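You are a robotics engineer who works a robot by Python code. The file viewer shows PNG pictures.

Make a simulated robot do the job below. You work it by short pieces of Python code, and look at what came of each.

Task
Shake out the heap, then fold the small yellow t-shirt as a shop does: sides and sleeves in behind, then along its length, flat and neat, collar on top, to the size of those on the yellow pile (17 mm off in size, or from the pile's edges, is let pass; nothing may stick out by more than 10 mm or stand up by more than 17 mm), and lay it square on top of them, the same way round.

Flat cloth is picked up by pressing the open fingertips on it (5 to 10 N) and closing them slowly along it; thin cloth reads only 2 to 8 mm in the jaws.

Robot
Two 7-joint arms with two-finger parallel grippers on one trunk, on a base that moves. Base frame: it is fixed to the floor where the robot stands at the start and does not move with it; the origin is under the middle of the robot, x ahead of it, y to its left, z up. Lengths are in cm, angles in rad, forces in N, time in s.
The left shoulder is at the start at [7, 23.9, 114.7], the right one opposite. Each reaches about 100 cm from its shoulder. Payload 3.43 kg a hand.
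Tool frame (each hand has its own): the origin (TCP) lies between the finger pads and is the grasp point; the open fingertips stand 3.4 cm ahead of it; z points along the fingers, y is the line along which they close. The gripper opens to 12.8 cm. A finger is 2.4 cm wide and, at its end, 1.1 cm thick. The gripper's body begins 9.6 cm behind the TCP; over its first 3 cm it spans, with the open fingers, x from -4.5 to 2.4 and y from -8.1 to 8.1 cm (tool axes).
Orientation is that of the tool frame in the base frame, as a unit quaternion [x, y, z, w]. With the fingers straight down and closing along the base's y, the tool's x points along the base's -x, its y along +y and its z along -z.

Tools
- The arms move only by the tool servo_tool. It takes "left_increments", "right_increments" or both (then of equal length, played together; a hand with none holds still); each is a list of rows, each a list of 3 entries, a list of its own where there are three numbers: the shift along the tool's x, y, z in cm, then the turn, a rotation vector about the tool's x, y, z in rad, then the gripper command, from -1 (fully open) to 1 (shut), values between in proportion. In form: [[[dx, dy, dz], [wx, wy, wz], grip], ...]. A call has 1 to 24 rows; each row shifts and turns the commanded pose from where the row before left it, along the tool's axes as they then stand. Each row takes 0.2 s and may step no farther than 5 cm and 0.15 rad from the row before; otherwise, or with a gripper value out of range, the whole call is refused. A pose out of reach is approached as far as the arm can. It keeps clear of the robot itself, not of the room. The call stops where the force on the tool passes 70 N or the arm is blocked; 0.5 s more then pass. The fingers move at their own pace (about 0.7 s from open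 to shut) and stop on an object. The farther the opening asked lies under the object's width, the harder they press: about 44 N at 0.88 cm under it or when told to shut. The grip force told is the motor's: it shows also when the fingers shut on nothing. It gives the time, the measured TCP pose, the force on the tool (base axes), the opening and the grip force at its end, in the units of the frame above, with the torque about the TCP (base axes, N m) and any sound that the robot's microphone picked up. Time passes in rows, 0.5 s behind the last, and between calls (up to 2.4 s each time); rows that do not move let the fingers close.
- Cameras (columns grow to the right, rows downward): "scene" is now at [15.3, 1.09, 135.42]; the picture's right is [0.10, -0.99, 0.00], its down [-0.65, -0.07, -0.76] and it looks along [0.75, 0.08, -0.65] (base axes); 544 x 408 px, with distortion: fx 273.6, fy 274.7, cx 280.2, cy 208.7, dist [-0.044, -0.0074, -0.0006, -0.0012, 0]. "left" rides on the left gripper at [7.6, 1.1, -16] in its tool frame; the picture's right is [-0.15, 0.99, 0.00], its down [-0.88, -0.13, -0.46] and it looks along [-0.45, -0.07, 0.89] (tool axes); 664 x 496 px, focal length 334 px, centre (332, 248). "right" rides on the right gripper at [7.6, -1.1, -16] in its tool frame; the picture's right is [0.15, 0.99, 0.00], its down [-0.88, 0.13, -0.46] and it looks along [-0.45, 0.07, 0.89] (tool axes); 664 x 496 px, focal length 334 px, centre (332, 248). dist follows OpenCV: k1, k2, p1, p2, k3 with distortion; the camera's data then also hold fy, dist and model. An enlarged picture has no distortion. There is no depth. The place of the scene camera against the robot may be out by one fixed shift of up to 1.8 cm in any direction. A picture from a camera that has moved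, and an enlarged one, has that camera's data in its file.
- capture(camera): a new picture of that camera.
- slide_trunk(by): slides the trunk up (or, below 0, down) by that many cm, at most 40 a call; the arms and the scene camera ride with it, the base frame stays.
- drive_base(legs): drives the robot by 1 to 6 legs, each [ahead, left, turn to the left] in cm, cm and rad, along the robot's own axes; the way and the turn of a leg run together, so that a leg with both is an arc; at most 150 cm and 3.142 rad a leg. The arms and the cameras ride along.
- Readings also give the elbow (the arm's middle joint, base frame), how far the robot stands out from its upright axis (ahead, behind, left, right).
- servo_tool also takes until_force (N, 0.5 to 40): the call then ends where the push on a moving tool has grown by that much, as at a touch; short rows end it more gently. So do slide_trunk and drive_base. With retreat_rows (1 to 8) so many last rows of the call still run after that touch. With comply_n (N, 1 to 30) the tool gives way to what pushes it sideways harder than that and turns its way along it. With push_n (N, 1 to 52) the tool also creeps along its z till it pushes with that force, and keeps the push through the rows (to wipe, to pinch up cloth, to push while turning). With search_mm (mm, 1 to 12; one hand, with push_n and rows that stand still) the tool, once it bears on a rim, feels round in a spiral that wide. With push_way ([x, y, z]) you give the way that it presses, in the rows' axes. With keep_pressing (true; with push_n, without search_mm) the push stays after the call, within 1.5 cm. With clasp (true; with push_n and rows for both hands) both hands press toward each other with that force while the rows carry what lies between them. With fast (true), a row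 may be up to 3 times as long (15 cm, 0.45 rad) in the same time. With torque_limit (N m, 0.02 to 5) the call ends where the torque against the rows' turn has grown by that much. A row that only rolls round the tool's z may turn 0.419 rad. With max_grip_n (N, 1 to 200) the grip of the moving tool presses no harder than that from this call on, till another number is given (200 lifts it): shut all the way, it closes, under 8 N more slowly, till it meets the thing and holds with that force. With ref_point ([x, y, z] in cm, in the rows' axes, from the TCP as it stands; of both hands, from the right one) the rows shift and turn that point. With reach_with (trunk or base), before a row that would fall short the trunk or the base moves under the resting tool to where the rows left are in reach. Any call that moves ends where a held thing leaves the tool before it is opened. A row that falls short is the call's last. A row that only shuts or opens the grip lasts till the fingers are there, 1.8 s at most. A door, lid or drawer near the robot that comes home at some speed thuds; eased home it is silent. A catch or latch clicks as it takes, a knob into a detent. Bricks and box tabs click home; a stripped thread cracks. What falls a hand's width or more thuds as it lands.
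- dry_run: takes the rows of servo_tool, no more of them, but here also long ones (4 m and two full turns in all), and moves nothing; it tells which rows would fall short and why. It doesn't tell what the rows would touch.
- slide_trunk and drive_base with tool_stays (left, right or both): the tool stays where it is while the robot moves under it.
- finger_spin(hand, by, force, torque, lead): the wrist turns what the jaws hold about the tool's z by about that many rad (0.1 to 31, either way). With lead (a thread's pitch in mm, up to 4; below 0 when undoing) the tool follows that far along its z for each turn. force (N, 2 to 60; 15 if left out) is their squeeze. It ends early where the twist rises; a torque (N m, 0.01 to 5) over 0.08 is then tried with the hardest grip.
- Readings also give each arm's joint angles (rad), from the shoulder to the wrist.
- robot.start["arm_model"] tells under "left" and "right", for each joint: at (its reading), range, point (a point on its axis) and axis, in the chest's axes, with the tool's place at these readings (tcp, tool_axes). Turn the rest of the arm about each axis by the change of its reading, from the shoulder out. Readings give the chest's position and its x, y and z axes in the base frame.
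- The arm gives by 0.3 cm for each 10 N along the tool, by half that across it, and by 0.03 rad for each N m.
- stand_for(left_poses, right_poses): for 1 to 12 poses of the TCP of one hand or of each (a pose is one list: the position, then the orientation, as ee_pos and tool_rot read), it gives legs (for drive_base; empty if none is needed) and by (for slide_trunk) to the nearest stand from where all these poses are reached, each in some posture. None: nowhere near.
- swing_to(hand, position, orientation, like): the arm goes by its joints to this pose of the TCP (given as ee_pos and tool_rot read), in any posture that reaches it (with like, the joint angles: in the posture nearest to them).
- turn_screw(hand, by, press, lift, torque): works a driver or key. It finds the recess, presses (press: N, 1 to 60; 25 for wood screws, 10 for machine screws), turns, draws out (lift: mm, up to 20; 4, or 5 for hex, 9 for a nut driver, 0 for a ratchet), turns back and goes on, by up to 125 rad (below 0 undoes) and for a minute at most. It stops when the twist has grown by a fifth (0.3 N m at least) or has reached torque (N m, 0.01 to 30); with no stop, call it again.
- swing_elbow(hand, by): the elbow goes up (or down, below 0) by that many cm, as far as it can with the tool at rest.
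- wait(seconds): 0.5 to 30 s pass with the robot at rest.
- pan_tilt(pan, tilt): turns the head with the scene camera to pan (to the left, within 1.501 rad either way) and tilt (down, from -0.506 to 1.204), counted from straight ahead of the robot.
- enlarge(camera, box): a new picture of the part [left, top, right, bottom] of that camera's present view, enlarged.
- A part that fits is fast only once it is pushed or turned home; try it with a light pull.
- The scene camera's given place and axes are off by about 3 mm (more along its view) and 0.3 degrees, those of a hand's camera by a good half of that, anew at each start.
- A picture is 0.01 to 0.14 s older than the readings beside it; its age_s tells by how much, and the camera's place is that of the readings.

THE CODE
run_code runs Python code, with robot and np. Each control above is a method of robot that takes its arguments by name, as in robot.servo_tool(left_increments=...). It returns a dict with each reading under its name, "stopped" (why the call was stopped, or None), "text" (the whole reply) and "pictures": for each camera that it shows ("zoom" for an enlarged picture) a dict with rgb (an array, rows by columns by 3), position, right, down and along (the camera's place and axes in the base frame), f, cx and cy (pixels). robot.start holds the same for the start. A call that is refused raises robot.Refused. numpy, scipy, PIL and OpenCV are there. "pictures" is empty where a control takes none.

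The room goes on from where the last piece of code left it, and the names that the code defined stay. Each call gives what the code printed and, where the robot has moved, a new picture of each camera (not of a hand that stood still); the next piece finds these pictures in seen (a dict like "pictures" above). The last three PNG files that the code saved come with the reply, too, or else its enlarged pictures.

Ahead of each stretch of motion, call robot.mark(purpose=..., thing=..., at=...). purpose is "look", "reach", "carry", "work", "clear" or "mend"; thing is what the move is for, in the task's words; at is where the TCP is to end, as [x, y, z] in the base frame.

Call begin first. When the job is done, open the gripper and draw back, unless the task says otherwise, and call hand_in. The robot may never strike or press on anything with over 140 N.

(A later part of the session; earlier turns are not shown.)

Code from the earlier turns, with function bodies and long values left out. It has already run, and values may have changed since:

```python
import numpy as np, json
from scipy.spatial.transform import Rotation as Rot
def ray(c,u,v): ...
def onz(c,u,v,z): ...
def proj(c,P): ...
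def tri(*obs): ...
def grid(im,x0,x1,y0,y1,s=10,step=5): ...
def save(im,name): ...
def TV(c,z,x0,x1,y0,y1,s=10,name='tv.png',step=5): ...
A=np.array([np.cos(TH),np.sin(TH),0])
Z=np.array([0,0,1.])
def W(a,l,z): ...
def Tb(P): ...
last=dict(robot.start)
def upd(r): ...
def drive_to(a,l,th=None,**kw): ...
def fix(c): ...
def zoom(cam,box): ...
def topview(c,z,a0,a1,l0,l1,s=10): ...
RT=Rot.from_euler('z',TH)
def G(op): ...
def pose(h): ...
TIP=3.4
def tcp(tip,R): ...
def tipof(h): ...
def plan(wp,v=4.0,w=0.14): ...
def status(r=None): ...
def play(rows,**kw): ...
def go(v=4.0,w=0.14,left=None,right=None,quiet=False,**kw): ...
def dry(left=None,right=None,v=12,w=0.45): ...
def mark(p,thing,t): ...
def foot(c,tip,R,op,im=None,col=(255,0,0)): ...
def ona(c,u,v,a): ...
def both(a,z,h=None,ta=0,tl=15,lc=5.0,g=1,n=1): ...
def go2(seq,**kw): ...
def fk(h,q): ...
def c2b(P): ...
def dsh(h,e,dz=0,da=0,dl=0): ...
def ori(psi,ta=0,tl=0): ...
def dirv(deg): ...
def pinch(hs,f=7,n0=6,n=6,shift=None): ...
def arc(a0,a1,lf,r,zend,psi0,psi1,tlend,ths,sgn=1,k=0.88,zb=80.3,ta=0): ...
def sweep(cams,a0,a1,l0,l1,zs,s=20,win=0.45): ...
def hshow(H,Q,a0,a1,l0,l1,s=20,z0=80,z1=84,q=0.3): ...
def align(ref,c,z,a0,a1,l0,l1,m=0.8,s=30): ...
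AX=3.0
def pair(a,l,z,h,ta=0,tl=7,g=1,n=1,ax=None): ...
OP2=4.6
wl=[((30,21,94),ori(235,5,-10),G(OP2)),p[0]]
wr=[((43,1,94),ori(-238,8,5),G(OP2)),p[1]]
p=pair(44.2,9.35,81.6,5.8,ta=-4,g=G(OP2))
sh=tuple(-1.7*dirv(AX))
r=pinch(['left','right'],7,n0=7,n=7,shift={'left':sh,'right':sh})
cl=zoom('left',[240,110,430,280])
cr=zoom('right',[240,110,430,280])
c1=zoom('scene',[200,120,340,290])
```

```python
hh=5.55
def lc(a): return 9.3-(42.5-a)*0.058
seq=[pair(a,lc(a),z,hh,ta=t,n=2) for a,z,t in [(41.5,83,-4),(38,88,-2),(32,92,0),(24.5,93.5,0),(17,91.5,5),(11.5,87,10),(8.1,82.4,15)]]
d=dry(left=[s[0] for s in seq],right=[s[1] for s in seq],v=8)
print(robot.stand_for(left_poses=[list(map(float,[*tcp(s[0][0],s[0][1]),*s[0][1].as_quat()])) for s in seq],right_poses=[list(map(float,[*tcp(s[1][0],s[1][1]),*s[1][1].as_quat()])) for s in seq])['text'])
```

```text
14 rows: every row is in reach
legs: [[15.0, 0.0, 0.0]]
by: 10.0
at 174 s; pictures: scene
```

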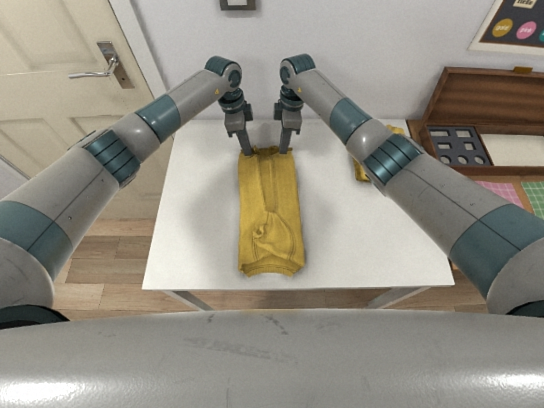

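```python
mark('work','fold the yellow t-shirt along its length',(8.1,12.9,82.4))
r=go2(seq,v=2.6)
c1=zoom('scene',[215,190,325,295]);TV(c1,81.8,-2,32,-6,22,24,step=2);
cl=zoom('left',[100,60,560,330]);cr=zoom('right',[100,60,560,330])
save(np.hstack([cl['rgb'],cr['rgb']]),'o.png')
```

```text
left tip [ 7.72 12.78 82.1 ] F [-0.7, -0.4, 0.2] gap 0.5 6.0 j [0.386, 0.524, -1.229, 2.416, -2.82, 1.833, 3.012]
right tip [ 8.22  1.79 82.02] F [1.9, -0.2, 1.7] gap 0.47 43.9 j [0.48, 0.419, -1.323, 2.339, -2.779, 1.829, 2.995]
  > left joints allow a turn about the tool's z of: [6.283, 0.0]
  > right joints allow a turn about the tool's z of: [0.175, -6.283]
at 181 s; pictures: scene, right, left, tv.png, o.png
```

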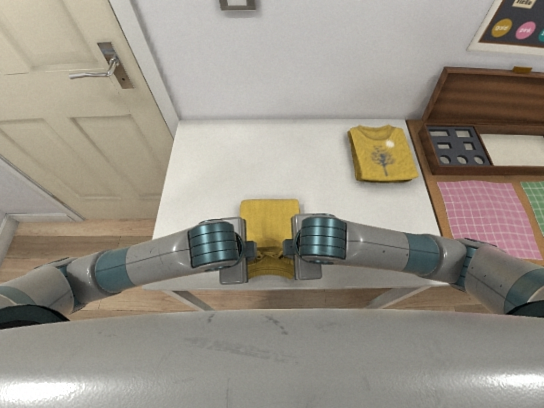

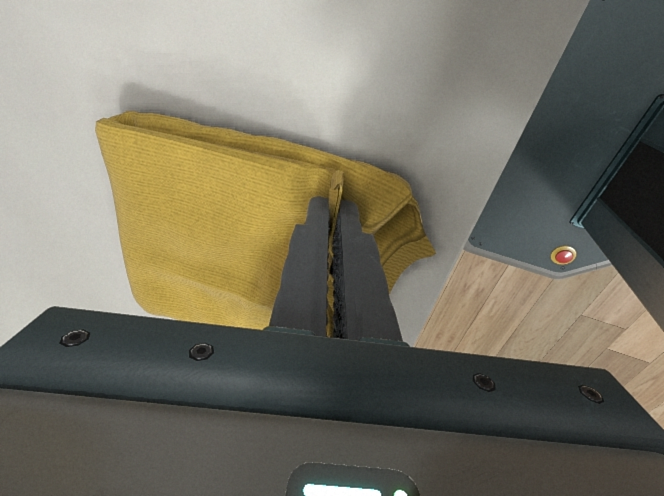

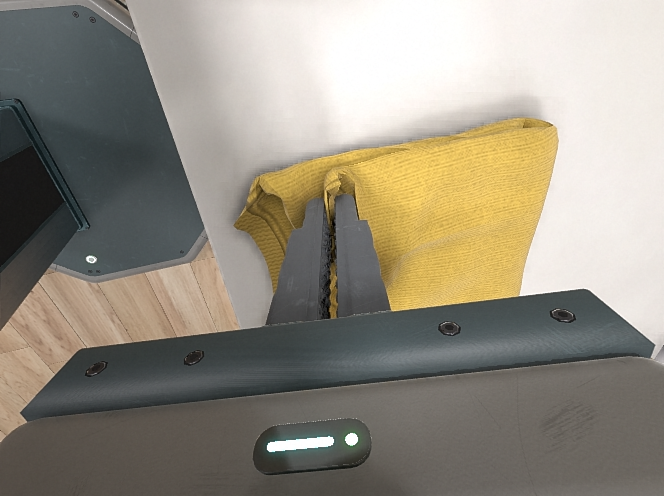

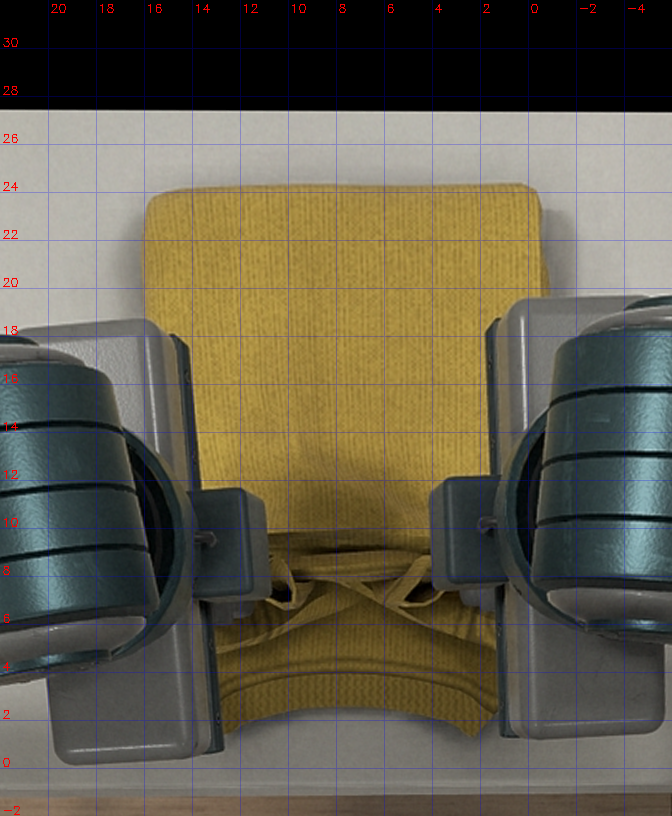

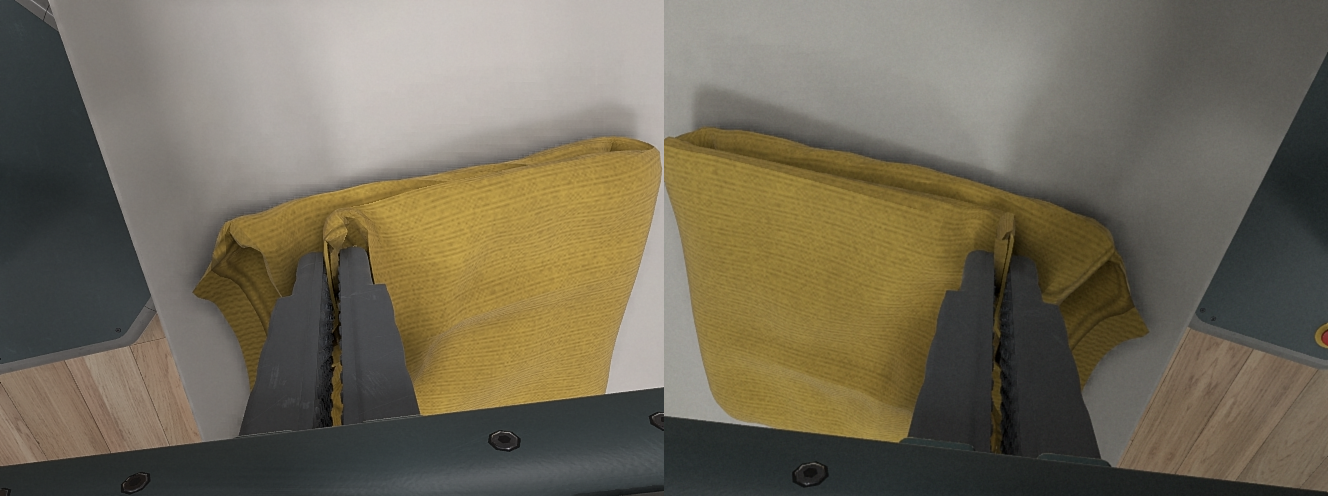

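```python
seq=[pair(8.3,7.3,82.6,hh,ta=10,g=G(4.4),n=1),pair(8.5,7.3,82.6,hh,ta=3,g=G(4.4),n=2),pair(8.3,7.3,82.3,hh,ta=-7,g=G(4.4),n=2),pair(1.6,6.9,82.2,hh,ta=-9,g=G(4.4),n=6),pair(2,6.9,88,8.5,ta=-9,tl=10,g=G(5),n=3)]
d=dry(left=[s[0] for s in seq],right=[s[1] for s in seq],v=8)
```

```text
14 rows: left hand would fall short: row 14 (row 14: joint 6, 7 at its end (1 is at the shoulder); short by 2.0 cm and 0.017 rad; another posture of the arm reaches the last pose; with reach_with the robot looks for a place from which the rows are in reach)
right hand would fall short: row 14 (row 14: joint 6, 7 at its end (1 is at the shoulder); short by 0.9 cm and 0.0 rad; another posture of the arm reaches the last pose; with reach_with the robot looks for a place from which the rows are in reach)
at 183 s; pictures: scene
```

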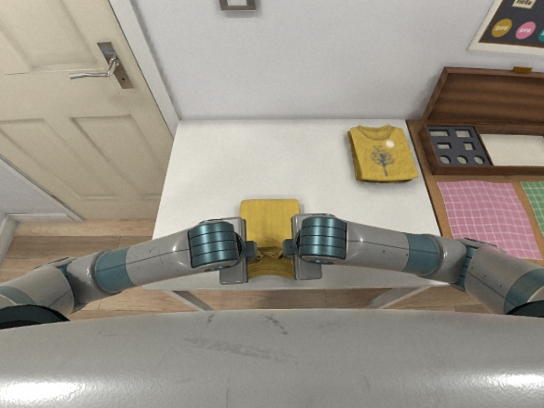

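```python
mark('clear','hem of the yellow t-shirt',(-2,12.5,82.3))
r=go2(seq[:3],v=2.6,quiet=True)
r=upd(robot.drive_base(legs=[[-10,-0.4,0]]));status(r)
s2=[pair(1.5,6.9,88,8,ta=0,tl=12,g=G(5.6),n=3)]
r=go2(s2,v=3)
c1=zoom('scene',[215,140,335,270]);TV(c1,81.8,-2,32,-6,22,24,step=2);
cl=zoom('left',[200,40,660,330]);cr=zoom('right',[0,40,460,330])
save(np.hstack([cl['rgb'],cr['rgb']]),'o.png')
```

```text
left tip [-2.05 12.53 82.27] F [0.1, 0.4, 0.2] gap 4.39 0.3 j [0.457, 0.487, -1.012, 2.224, -2.285, 1.874, 2.946]
right tip [-1.45  1.42 82.33] F [0.4, 0.1, -0.9] gap 4.36 0.5 j [0.55, 0.377, -1.124, 2.14, -2.276, 1.866, 2.927]
left tip [ 1.13 14.86 87.97] F [-1.2, 0.4, 0.2] gap 5.6 0.1 j [0.492, 0.574, -0.906, 2.361, -2.243, 1.852, 2.934]
right tip [ 1.98 -1.07 88.03] F [0.7, 0.9, -0.4] gap 5.56 0.1 j [0.59, 0.466, -1.014, 2.278, -2.231, 1.848, 2.911]
  > left joints allow a turn about the tool's z of: [6.283, -0.175]
  > right joints allow a turn about the tool's z of: [0.175, -6.283]
at 194 s; pictures: scene, right, left, tv.png, o.png
```

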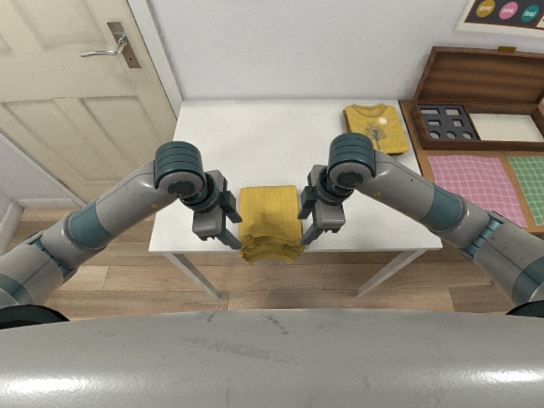

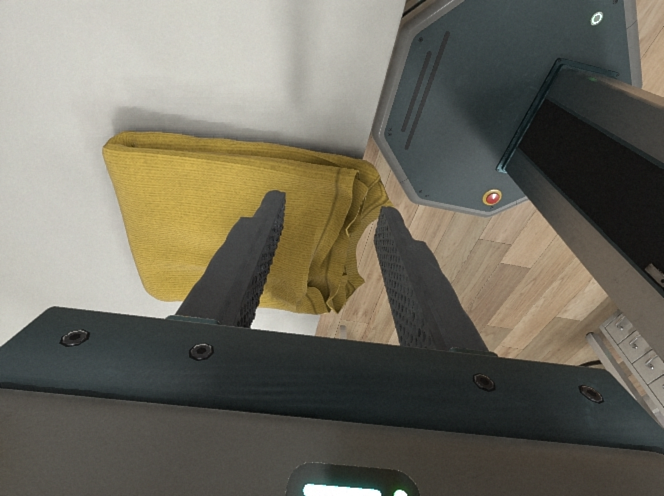

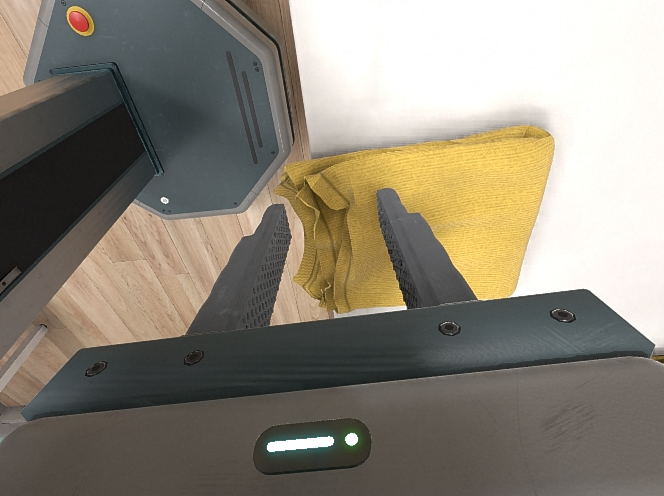

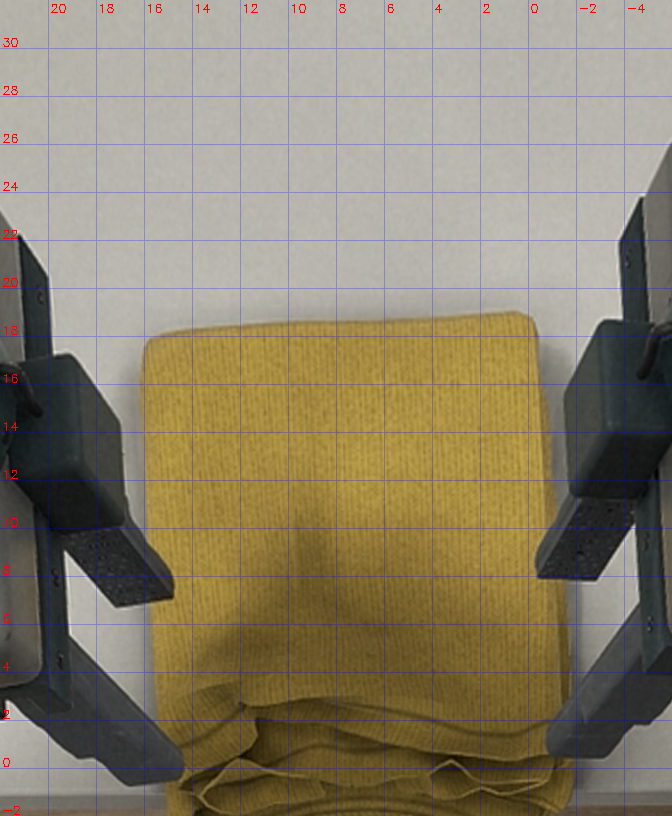

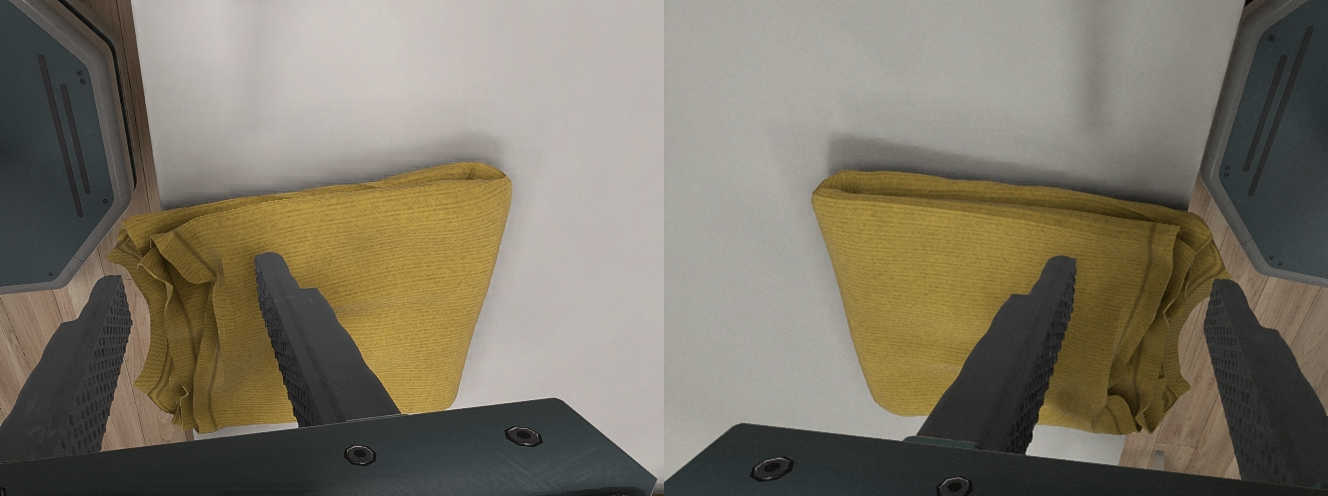

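```python
c2=zoom('scene',[232,222,310,272]);cl=zoom('left',[260,140,400,325]);cr=zoom('right',[280,145,410,325])
```

```text
at 194 s; pictures: 242_zoom.png, 243_zoom.png, 244_zoom.png
```

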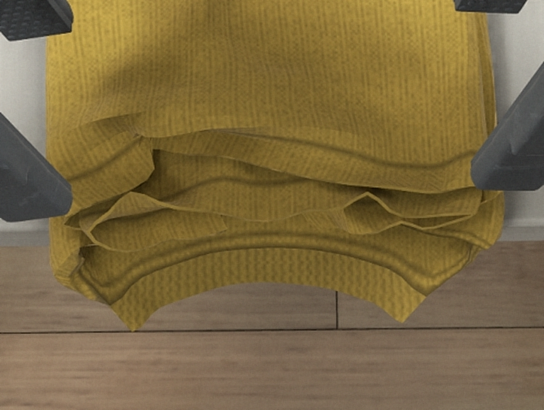

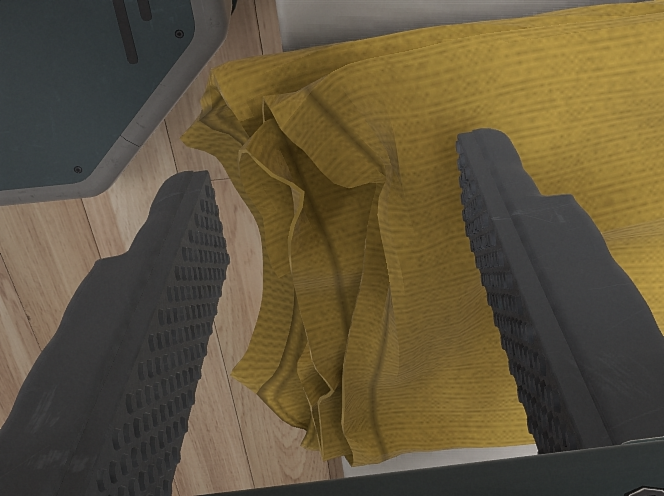

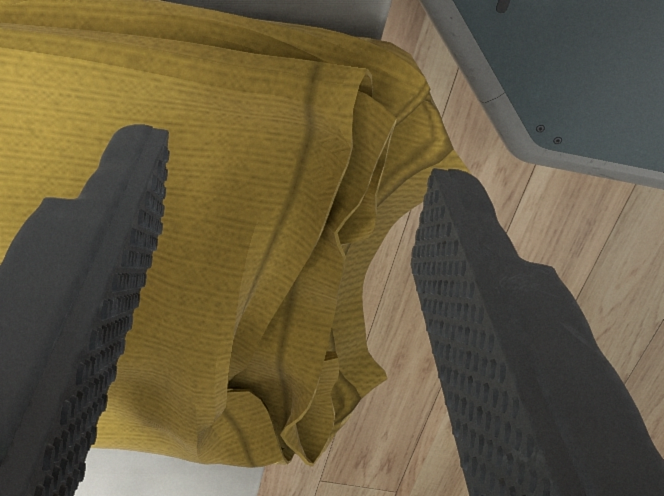

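```python
for n,o in {'ridge':((c2,143,134),(cl,384,182),(cr,232,390)),'backhem peak':((c2,137,192),(cl,303,195),(cr,283,432)),'colL':((c2,134,332),(cl,182,141)),'colR':((c2,403,323),(cl,232,373),(cr,470,172)),'colL2':((cl,182,141),(cr,387,378)),
 'fronthem R':((cl,352,465),(cr,363,70)),'peakR':((c2,369,193),(cl,331,392),(cr,338,232)),'fronthemL':((cl,268,97),(cr,290,462))}.items():
    X,e=tri(*o);print(n,Tb(X),e)
cL=zoom('left',[440,100,600,220]);cR=zoom('right',[70,110,230,230])
for n,c,pp in(('L',seen['left'],[(293,40),(310,155)]),('R',seen['right'],[(403,20),(362,160)])):
    print(n,[Tb(onz(c,*p,80.1)) for p in pp])
print(last['robot x, y, heading'],Tb([*last['robot x, y, heading'][:2],0]))
```

```text
ridge [ 2.37 11.6  82.23] [0.18, 0.15, 0.32]
backhem peak [ 0.01 11.91 83.18] [0.25, 0.13, 0.18]
colL [-4.08 11.95 78.93] [0.12, 0.12]
colR [-4.03  2.   79.97] [0.2, 0.16, 0.15]
colL2 [-3.93 12.18 79.53] [0.07, 0.07]
fronthem R [ 0.47 -1.54 82.07] [0.01, 0.01]
peakR [ 0.02  3.28 82.77] [0.17, 0.09, 0.13]
fronthemL [-0.65 14.8  82.26] [0.06, 0.06]
L [array([-0.3 , 23.37, 80.1 ]), array([-0.24, 15.53, 80.1 ])]
R [array([ -0.22, -11.11,  80.1 ]), array([-0.06, -1.59, 80.1 ])]
[20.87, -19.2, 0.194] [-36.87   4.23   0.  ]
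at 194 s; pictures: 245_zoom.png, 246_zoom.png
```

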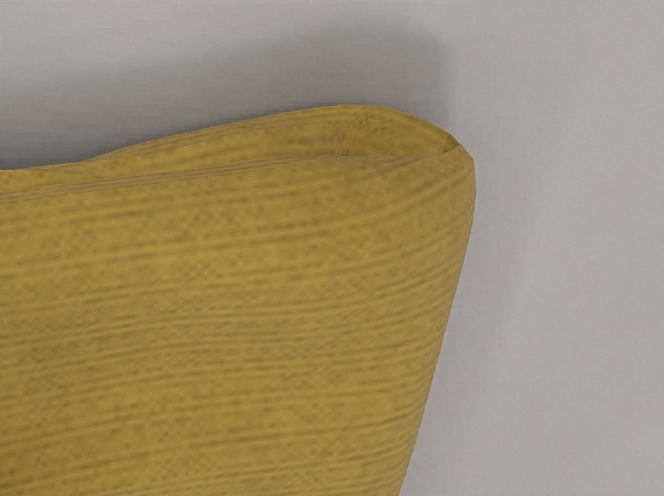

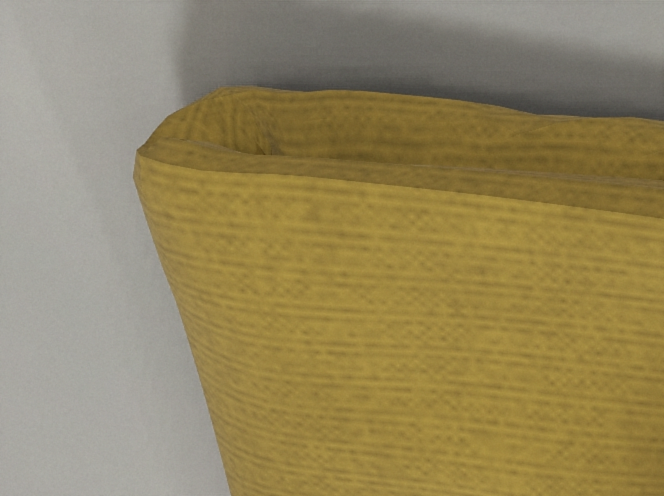

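```python
cS=zoom('scene',[228,176,316,270]);cl=zoom('left',[265,110,565,330]);cr=zoom('right',[90,115,400,330])
box=(-5,21,-4,18)
zs=np.arange(80,84.5,0.08)
H,Q=sweep([cl,cr],*box,zs,s=24,win=0.8)
save(np.hstack([hshow(H,Q,*box,s=24,z1=84,q=0.2),TV(cS,82,*box,24,step=2)]),'o.png')
for off in (0,10,18,25):
    seq=[pair(1.5+off,6.9,88,8,ta=0,tl=12,g=G(8)),pair(-3+off,6.6,83,6,ta=50,tl=10,g=G(8)),pair(1.2+off,6.6,78,5.6,ta=50,tl=10,g=G(8)),pair(-2.5+off,6.6,78,5.6,ta=50,tl=10,g=G(8)),pair(off,6.6,81,5.6,ta=50,tl=10),pair(12+off,6.6,105,5.6,ta=10,tl=10)]
    print(off);d=dry(left=[s[0] for s in seq],right=[s[1] for s in seq],v=8,w=0.3)
```

```text
0
11 rows: left hand would fall short: row 3, 4, 5, 6, 7, 8, 9, 10, 11 (row 3: joint 4, 5 at its end (1 is at the shoulder); short by 2.6 cm and 0.227 rad; another posture of the arm reaches the last pose; with reach_with the robot looks for a place from which the rows are in reach)
right hand would fall short: row 3, 4, 5, 6, 7, 8, 9 (row 3: joint 5, 7 at its end (1 is at the shoulder); short by 2.1 cm and 0.192 rad; another posture of the arm reaches the last pose; with reach_with the robot looks for a place from which the rows are in reach)
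10
12 rows: left hand would fall short: row 4, 5, 6, 7, 8, 9 (row 4: joint 5, 7 at its end (1 is at the shoulder); short by 1.1 cm and 0.105 rad; another posture of the arm reaches the last pose; with reach_with the robot looks for a place from which the rows are in reach)
right hand would fall short: row 4, 5, 6, 7, 8, 9 (row 4: joint 5, 7 at its end (1 is at the shoulder); short by 0.8 cm and 0.07 rad; another posture of the arm reaches the last pose; with reach_with the robot looks for a place from which the rows are in reach)
18
13 rows: left hand would fall short: row 6, 7, 8, 9, 10 (row 6: joint 5, 7 at its end (1 is at the shoulder); short by 3.4 cm and 0.297 rad; another posture of the arm reaches the last pose; with reach_with the robot looks for a place from which the rows are in reach)
right hand would fall short: row 6, 7, 8, 9, 10 (row 6: joint 5, 7 at its end (1 is at the shoulder); short by 3.1 cm and 0.279 rad; another posture of the arm reaches the last pose; with reach_with the robot looks for a place from which the rows are in reach)
25
14 rows: left hand would fall short: row 7, 8, 9, 10, 11 (row 7: joint 5, 7 at its end (1 is at the shoulder); short by 2.6 cm and 0.227 rad; another posture of the arm reaches the last pose; with reach_with the robot looks for a place from which the rows are in reach)
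right hand would fall short: row 7, 8, 9, 10, 11 (row 7: joint 5, 7 at its end (1 is at the shoulder); short by 2.4 cm and 0.209 rad; another posture of the arm reaches the last pose; with reach_with the robot looks for a place from which the rows are in reach)
at 194 s; pictures: scene, tv.png, o.png
```

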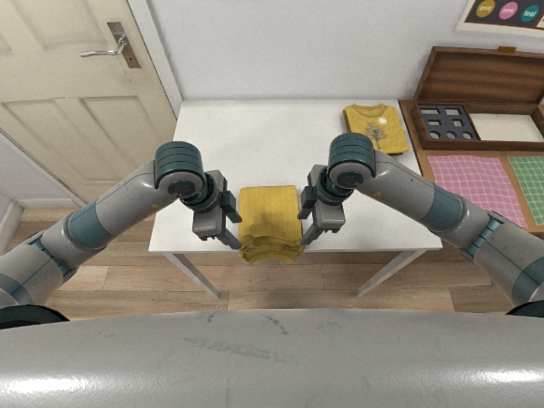

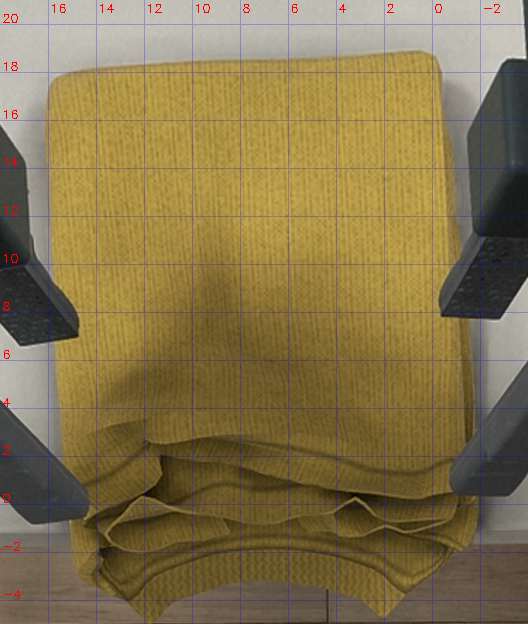

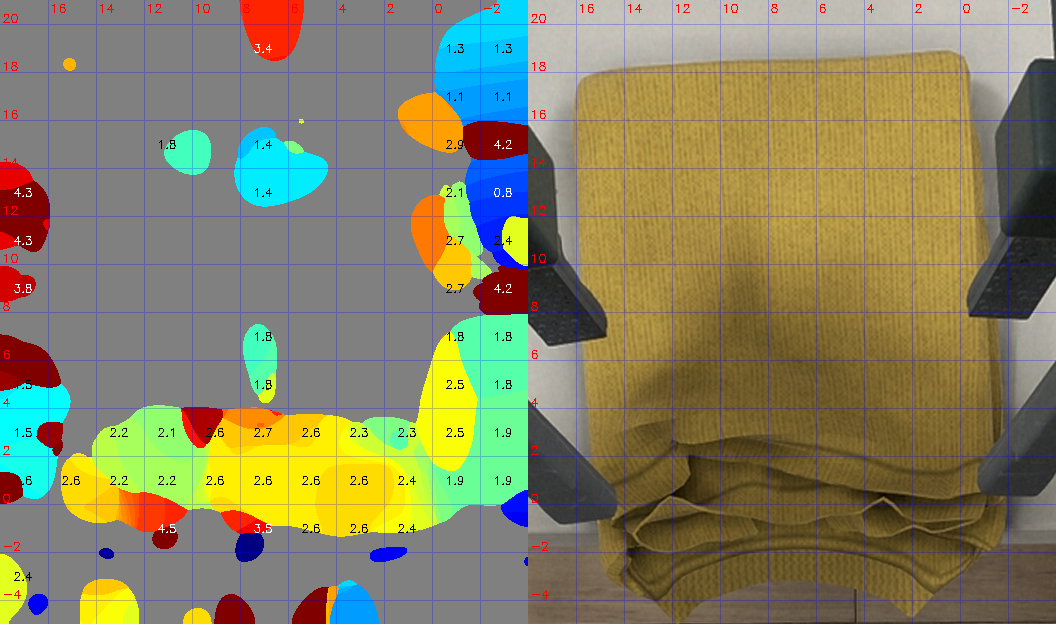

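```python
def test(off,dz,ta,tl):
    seq=[pair(1.5+off,6.9,88+dz,8,ta=0,tl=12,g=G(8)),pair(-3+off,6.6,83+dz,6,ta=ta,tl=tl,g=G(8)),pair(1.2+off,6.6,78+dz,5.6,ta=ta,tl=tl,g=G(8)),pair(-2.5+off,6.6,78+dz,5.6,ta=ta,tl=tl,g=G(8)),pair(off,6.6,81+dz,5.6,ta=ta,tl=tl),pair(12+off,6.6,105+dz,5.6,ta=10,tl=10)]
    rows=plan({'left':[s[0] for s in seq],'right':[s[1] for s in seq]},12,0.3)
    t=robot.dry_run(left_increments=rows['left'],right_increments=rows['right'])['text']
    print(off,dz,ta,tl,len(rows['left']),' | '.join(x.split(';')[0][:90]+';'+(x.split(';')[1] if ';' in x else '') for x in t.split('\n')))
for a in[(20,20,50,10),(25,20,50,10),(25,30,50,10),(30,30,50,10),(20,20,45,18),(25,25,45,15),(30,20,45,15),(15,0,45,25),(20,10,45,22)]: test(*a)
```

```text
20 20 50 10 12 left hand would fall short: row 6, 7, 8, 9 (row 6: joint 4, 5, 7 at its end (1 is at the s; short by 0.7 cm and 0.052 rad | right hand would fall short: row 6, 7, 8, 9 (row 6: joint 5, 7 at its end (1 is at the sho; short by 0.4 cm and 0.035 rad
25 20 50 10 12 left hand would fall short: row 7, 8, 9 (row 7: joint 5, 7 at its end (1 is at the shoulde; short by 5.6 cm and 0.017 rad | right hand would fall short: row 7, 8 (row 7: joint 5, 7 at its end (1 is at the shoulder); short by 3.3 cm and 0.017 rad
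25 30 50 10 13 every row is in reach;
30 30 50 10 13 every row is in reach;
20 20 45 18 12 left hand would fall short: row 8 (row 8: joint 5, 7 at its end (1 is at the shoulder); short by 1.4 cm and 0.017 rad
25 25 45 15 12 every row is in reach;
30 20 45 15 13 every row is in reach;
15 0 45 25 11 left hand would fall short: row 5, 6, 7, 8, 9 (row 5: joint 5 at its end (1 is at the shou; short by 2.2 cm and 0.192 rad | right hand would fall short: row 5, 6, 7, 9 (row 5: joint 5 at its end (1 is at the should; short by 1.8 cm and 0.157 rad
20 10 45 22 11 left hand would fall short: row 5, 6, 7, 8 (row 5: joint 5 at its end (1 is at the shoulde; short by 0.8 cm and 0.07 rad | right hand would fall short: row 5, 6, 7, 8 (row 5: joint 5 at its end (1 is at the should; short by 0.4 cm and 0.035 rad
at 194 s; pictures: scene
```

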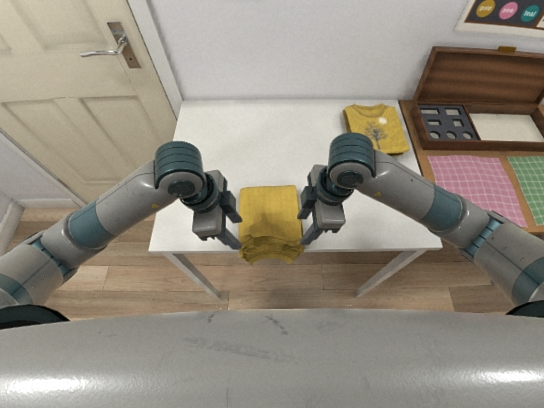

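```python
for a in[(20,28,55,14),(24,28,55,14),(24,32,55,12),(28,28,55,14),(20,35,55,12),(28,24,52,15)]: test(*a)
```

```text
20 28 55 14 13 left hand would fall short: row 7, 8, 9, 10 (row 7: joint 4, 7 at its end (1 is at the sho; short by 2.4 cm and 0.227 rad | right hand would fall short: row 7, 8, 9 (row 7: joint 4, 7 at its end (1 is at the should; short by 1.2 cm and 0.122 rad
24 28 55 14 14 left hand would fall short: row 9, 10 (row 9: joint 5, 7 at its end (1 is at the shoulder); short by 2.3 cm and 0.017 rad | right hand would fall short: row 10 (row 10: joint 5, 7 at its end (1 is at the shoulder); short by 2.6 cm and 0.017 rad
24 32 55 12 14 left hand would fall short: row 8 (row 8: joint 4, 7 at its end (1 is at the shoulder); short by 0.4 cm and 0.035 rad
28 28 55 14 14 left hand would fall short: row 10 (row 10: joint 5, 7 at its end (1 is at the shoulder); short by 1.3 cm and 0.017 rad
20 35 55 12 14 left hand would fall short: row 2, 3, 6, 7, 8, 9, 10, 11 (row 2: joint 6, 7 at its end (1 ; short by 5.6 cm and 0.0 rad | right hand would fall short: row 8, 9, 10 (row 8: joint 4, 6, 7 at its end (1 is at the sh; short by 1.2 cm and 0.122 rad
28 24 52 15 14 left hand would fall short: row 10 (row 10: joint 5, 7 at its end (1 is at the shoulder); short by 2.5 cm and 0.017 rad
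at 194 s; pictures: scene
```

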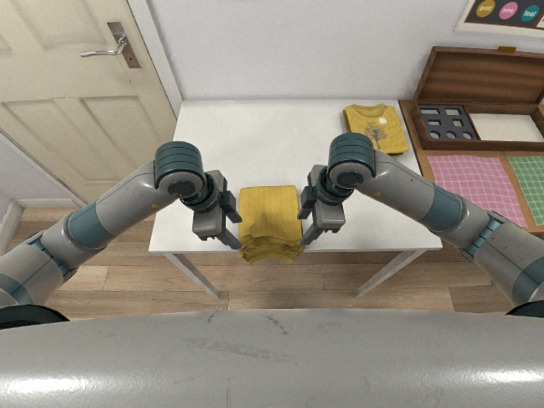

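```python
for a in[(30,30,55,13),(33,28,55,13),(33,32,55,12),(29,30,52,12),(36,26,55,13)]: test(*a)
```

```text
30 30 55 13 14 every row is in reach;
33 28 55 13 14 every row is in reach;
33 32 55 12 14 right hand would fall short: row 14 (row 14: the arm is stretched; short by 1.1 cm and 0.035 rad
29 30 52 12 14 every row is in reach;
36 26 55 13 14 left hand would fall short: row 14 (row 14: the arm is stretched; short by 0.4 cm and 0.017 rad | right hand would fall short: row 14 (row 14: the arm is stretched; short by 1.7 cm and 0.052 rad
at 194 s; pictures: scene
```

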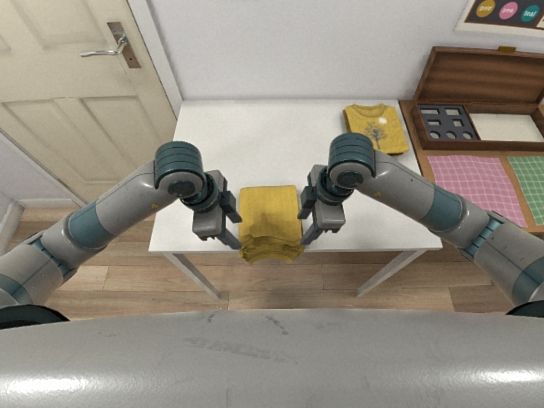

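```python
mark('reach','folded yellow t-shirt',(1.5,12.8,77.5))
r=upd(robot.drive_base(legs=[[-31,2.2,0]],tool_stays='both'));status(r)
r=upd(robot.slide_trunk(by=-29,tool_stays='both'));status(r)
print(Tb([*last['robot x, y, heading'][:2],0]),last['robot x, y, heading'],last['chest position'])
AX=3.4;TA=54;TLg=12;OP3=8.6
def gp(au,zu,o,ta=TA,n=1,h=5.8,g=None):
    """pose by the upper pad's tip corner"""
    t=np.radians(ta);a=au-o/2*np.cos(t);z=zu-o/2*np.sin(t)
    return pair(a,7.0+(a-4)*0.06,z,h,ta=ta,tl=TLg,g=G(o) if g is None else g,n=n)
seq=[pair(-5,6.5,87,7,ta=22,tl=TLg,g=G(OP3)),gp(-3.5,84.5,OP3),gp(4,83.8,OP3),gp(4,80.8,OP3),gp(0.2,80.8,OP3),gp(0.1,81.4,0.8),pair(4,7,92,5.8,ta=35,tl=TLg),pair(8,7,104,5.8,ta=10,tl=10)]
d=dry(left=[s[0] for s in seq],right=[s[1] for s in seq],v=10,w=0.3)
```

```text
left tip [ 0.96 14.65 87.97] F [-0.6, 0.3, 0.0] gap 5.6 0.1 j [0.923, 0.3, -0.88, 1.335, -2.154, 1.648, 2.372]
right tip [ 1.76 -1.34 87.95] F [0.2, 0.2, -0.7] gap 5.56 0.1 j [0.969, 0.281, -0.927, 1.258, -2.108, 1.62, 2.25]
left tip [ 0.98 14.69 88.  ] F [-0.9, 0.3, -0.1] gap 5.6 0.1 j [1.335, 0.293, -0.805, 1.412, -1.848, 2.016, 2.587]
right tip [ 1.8  -1.33 88.06] F [0.6, 0.7, -0.7] gap 5.56 0.0 j [1.351, 0.258, -0.805, 1.335, -1.859, 2.018, 2.443]
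[-67.97   6.95   0.  ] [-10.16, -22.66, 0.19] [-9.59, -22.68, 103.79]
12 rows: every row is in reach
at 206 s; pictures: scene, right
```

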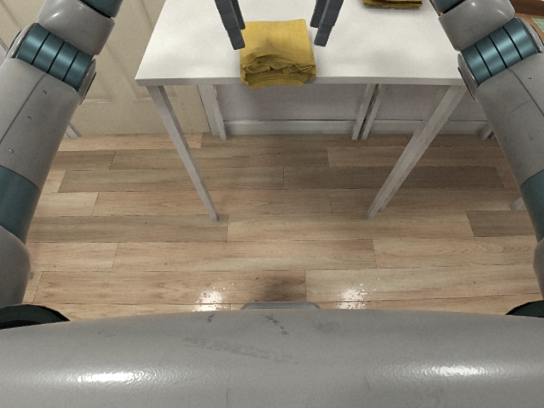

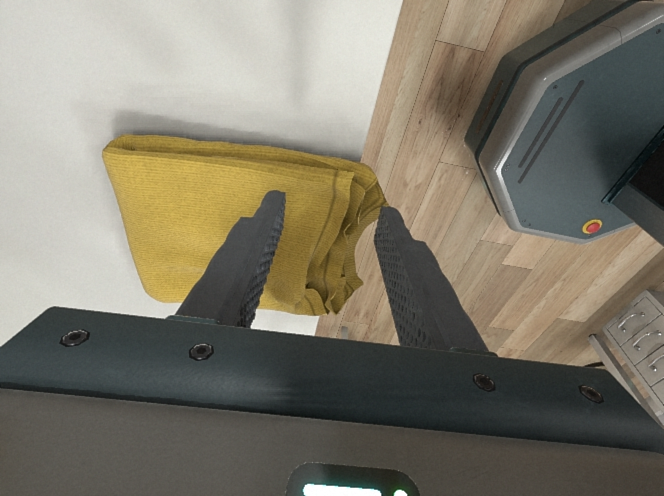

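```python
seq=[pair(-5,6.5,87,7,ta=22,tl=TLg,g=G(OP3)),gp(-3.5,84.5,OP3),gp(2,83.9,OP3),gp(4,82.6,OP3,n=2)]
r=go2(seq,v=3)
r=upd(robot.pan_tilt(pan=0,tilt=0.65))
c1=zoom('scene',[215,130,345,230]);cl=zoom('left',[150,90,560,330]);cr=zoom('right',[100,90,510,330])
save(np.hstack([cl['rgb'],cr['rgb']]),'o.png');save(c1['rgb'],'o2.png')
```

```text
left tip [ 1.09 12.61 79.11] F [-2.4, -1.8, 1.1] gap 8.6 0.1 j [1.042, 0.515, -1.185, 2.145, -2.82, 1.541, 2.869]
right tip [ 1.79  0.99 79.  ] F [5.6, 1.5, 2.2] gap 8.57 0.1 j [1.012, 0.541, -1.131, 2.114, -2.751, 1.396, 2.723]
  > left joints allow a turn about the tool's z of: [6.283, -0.175]
  > right joints allow a turn about the tool's z of: [0.698, -6.283]
at 210 s; pictures: scene, right, left, o.png, o2.png
```

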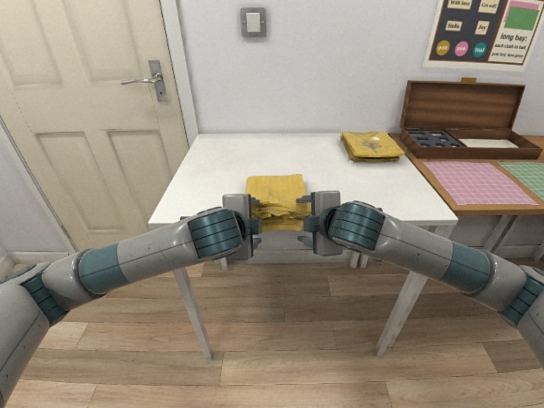

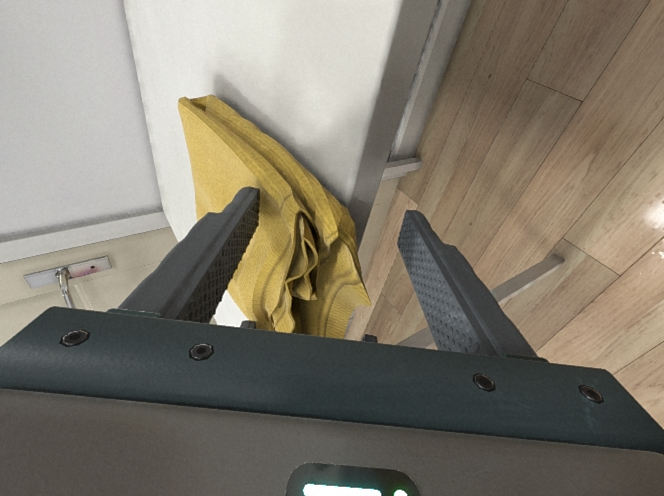

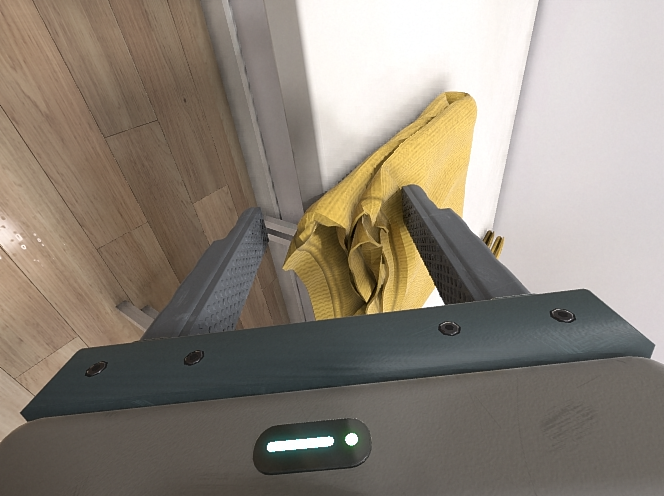

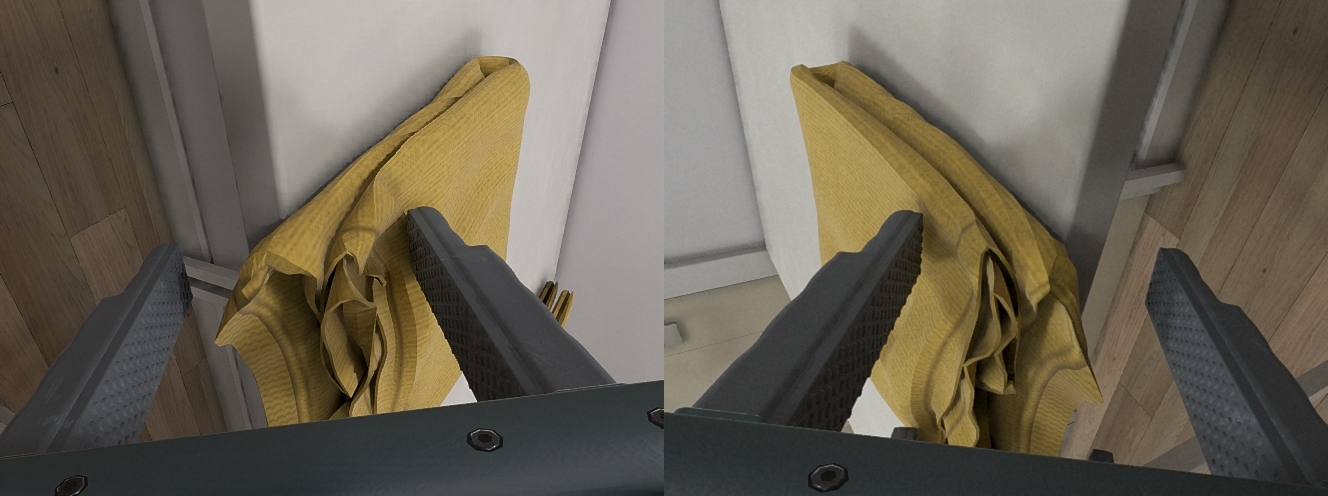

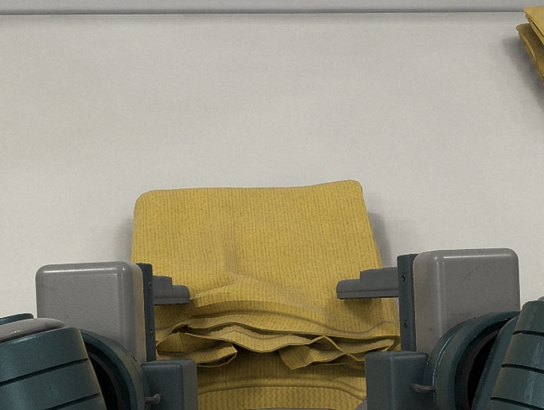

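```python
def upper(h):
    p,R=pose(h);o=last[h+'_finger_gap'];y=R.apply([0,1,0]);y=y*np.sign(y@(A+Z))
    return Tb(p+TIP*R.apply([0,0,1])+o/2*y)
F0={h:np.array(last[h+'_ft_force']) for h in('left','right')}
r=go2([gp(4,80.75,OP3)],v=0.3,until_force=3.5)
print(upper('left'),upper('right'),{h:np.array(last[h+'_ft_force'])-F0[h] for h in F0})
```

```text
STOPPED stopped in row 7 (left hand): the force on the tool changed by as much as was asked; the commanded pose now lies on the row's line, as far along as the tool got
left tip [ 1.07 12.61 77.53] F [-1.8, -1.6, 3.7] gap 8.62 1.1 j [1.018, 0.522, -1.211, 2.136, -2.866, 1.508, 2.883]
right tip [ 1.78  1.09 77.51] F [6.3, 1.7, 4.4] gap 8.59 1.5 j [0.99, 0.545, -1.152, 2.103, -2.793, 1.365, 2.735]
  > left joints allow a turn about the tool's z of: [6.283, -0.175]
  > right joints allow a turn about the tool's z of: [0.524, -6.283]
  > stopped in row 7 (left hand): the force on the tool changed by as much as was asked; the commanded pose now lies on the row's line, as far along as the tool got
[ 3.57 12.76 81.03] [ 4.27  1.25 81.01] {'left': array([0.5, 0.3, 2.5]), 'right': array([0.5, 0.6, 2.2])}
at 212 s; pictures: scene, right, left
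```

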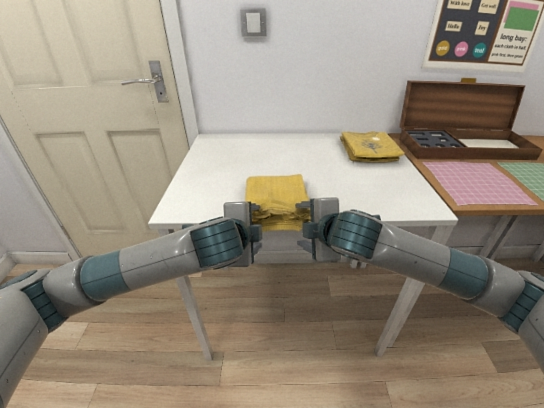

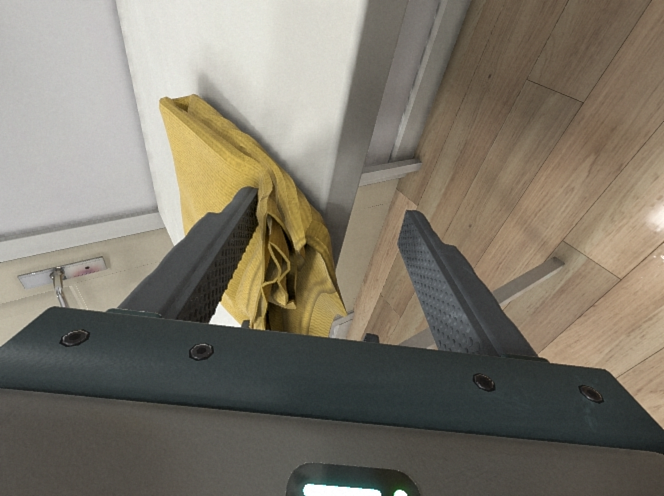

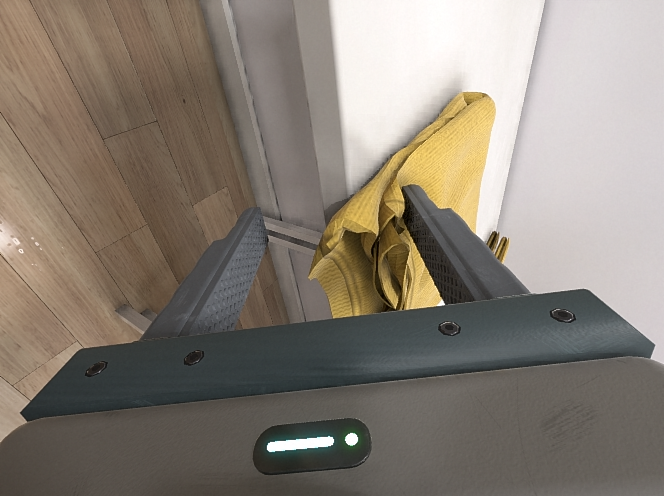

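```python
mark('work','slide the folded yellow t-shirt to the table edge',(-2.3,12.6,77.5))
b0=(zoom('left',[280,80,520,330]),zoom('right',[140,80,380,330]))
AX=1.8
r=go2([gp(2.0,80.97,OP3)],v=0.5)
print(upper('left'),upper('right'),{h:np.array(last[h+'_ft_force'])-F0[h] for h in F0})
b1=(zoom('left',[280,80,520,330]),zoom('right',[140,80,380,330]))
save(np.vstack([np.hstack([b[0]['rgb'],b[1]['rgb']]) for b in(b0,b1)])[::1,::1],'o.png')
```

```text
left tip [-0.7  12.54 77.5 ] F [-1.8, -1.5, 3.4] gap 8.62 1.0 j [0.97, 0.524, -1.164, 2.187, -2.868, 1.534, 2.843]
right tip [-0.28  0.98 77.51] F [6.8, 1.5, 4.5] gap 8.59 1.6 j [0.97, 0.536, -1.152, 2.164, -2.826, 1.449, 2.775]
  > left joints allow a turn about the tool's z of: [6.283, -0.175]
  > right joints allow a turn about the tool's z of: [0.349, -6.283]
[ 1.82 12.63 81.  ] [ 2.24  1.05 80.99] {'left': array([0.5, 0.4, 2.2]), 'right': array([1. , 0.4, 2.3])}
at 214 s; pictures: scene, right, left, o.png
```

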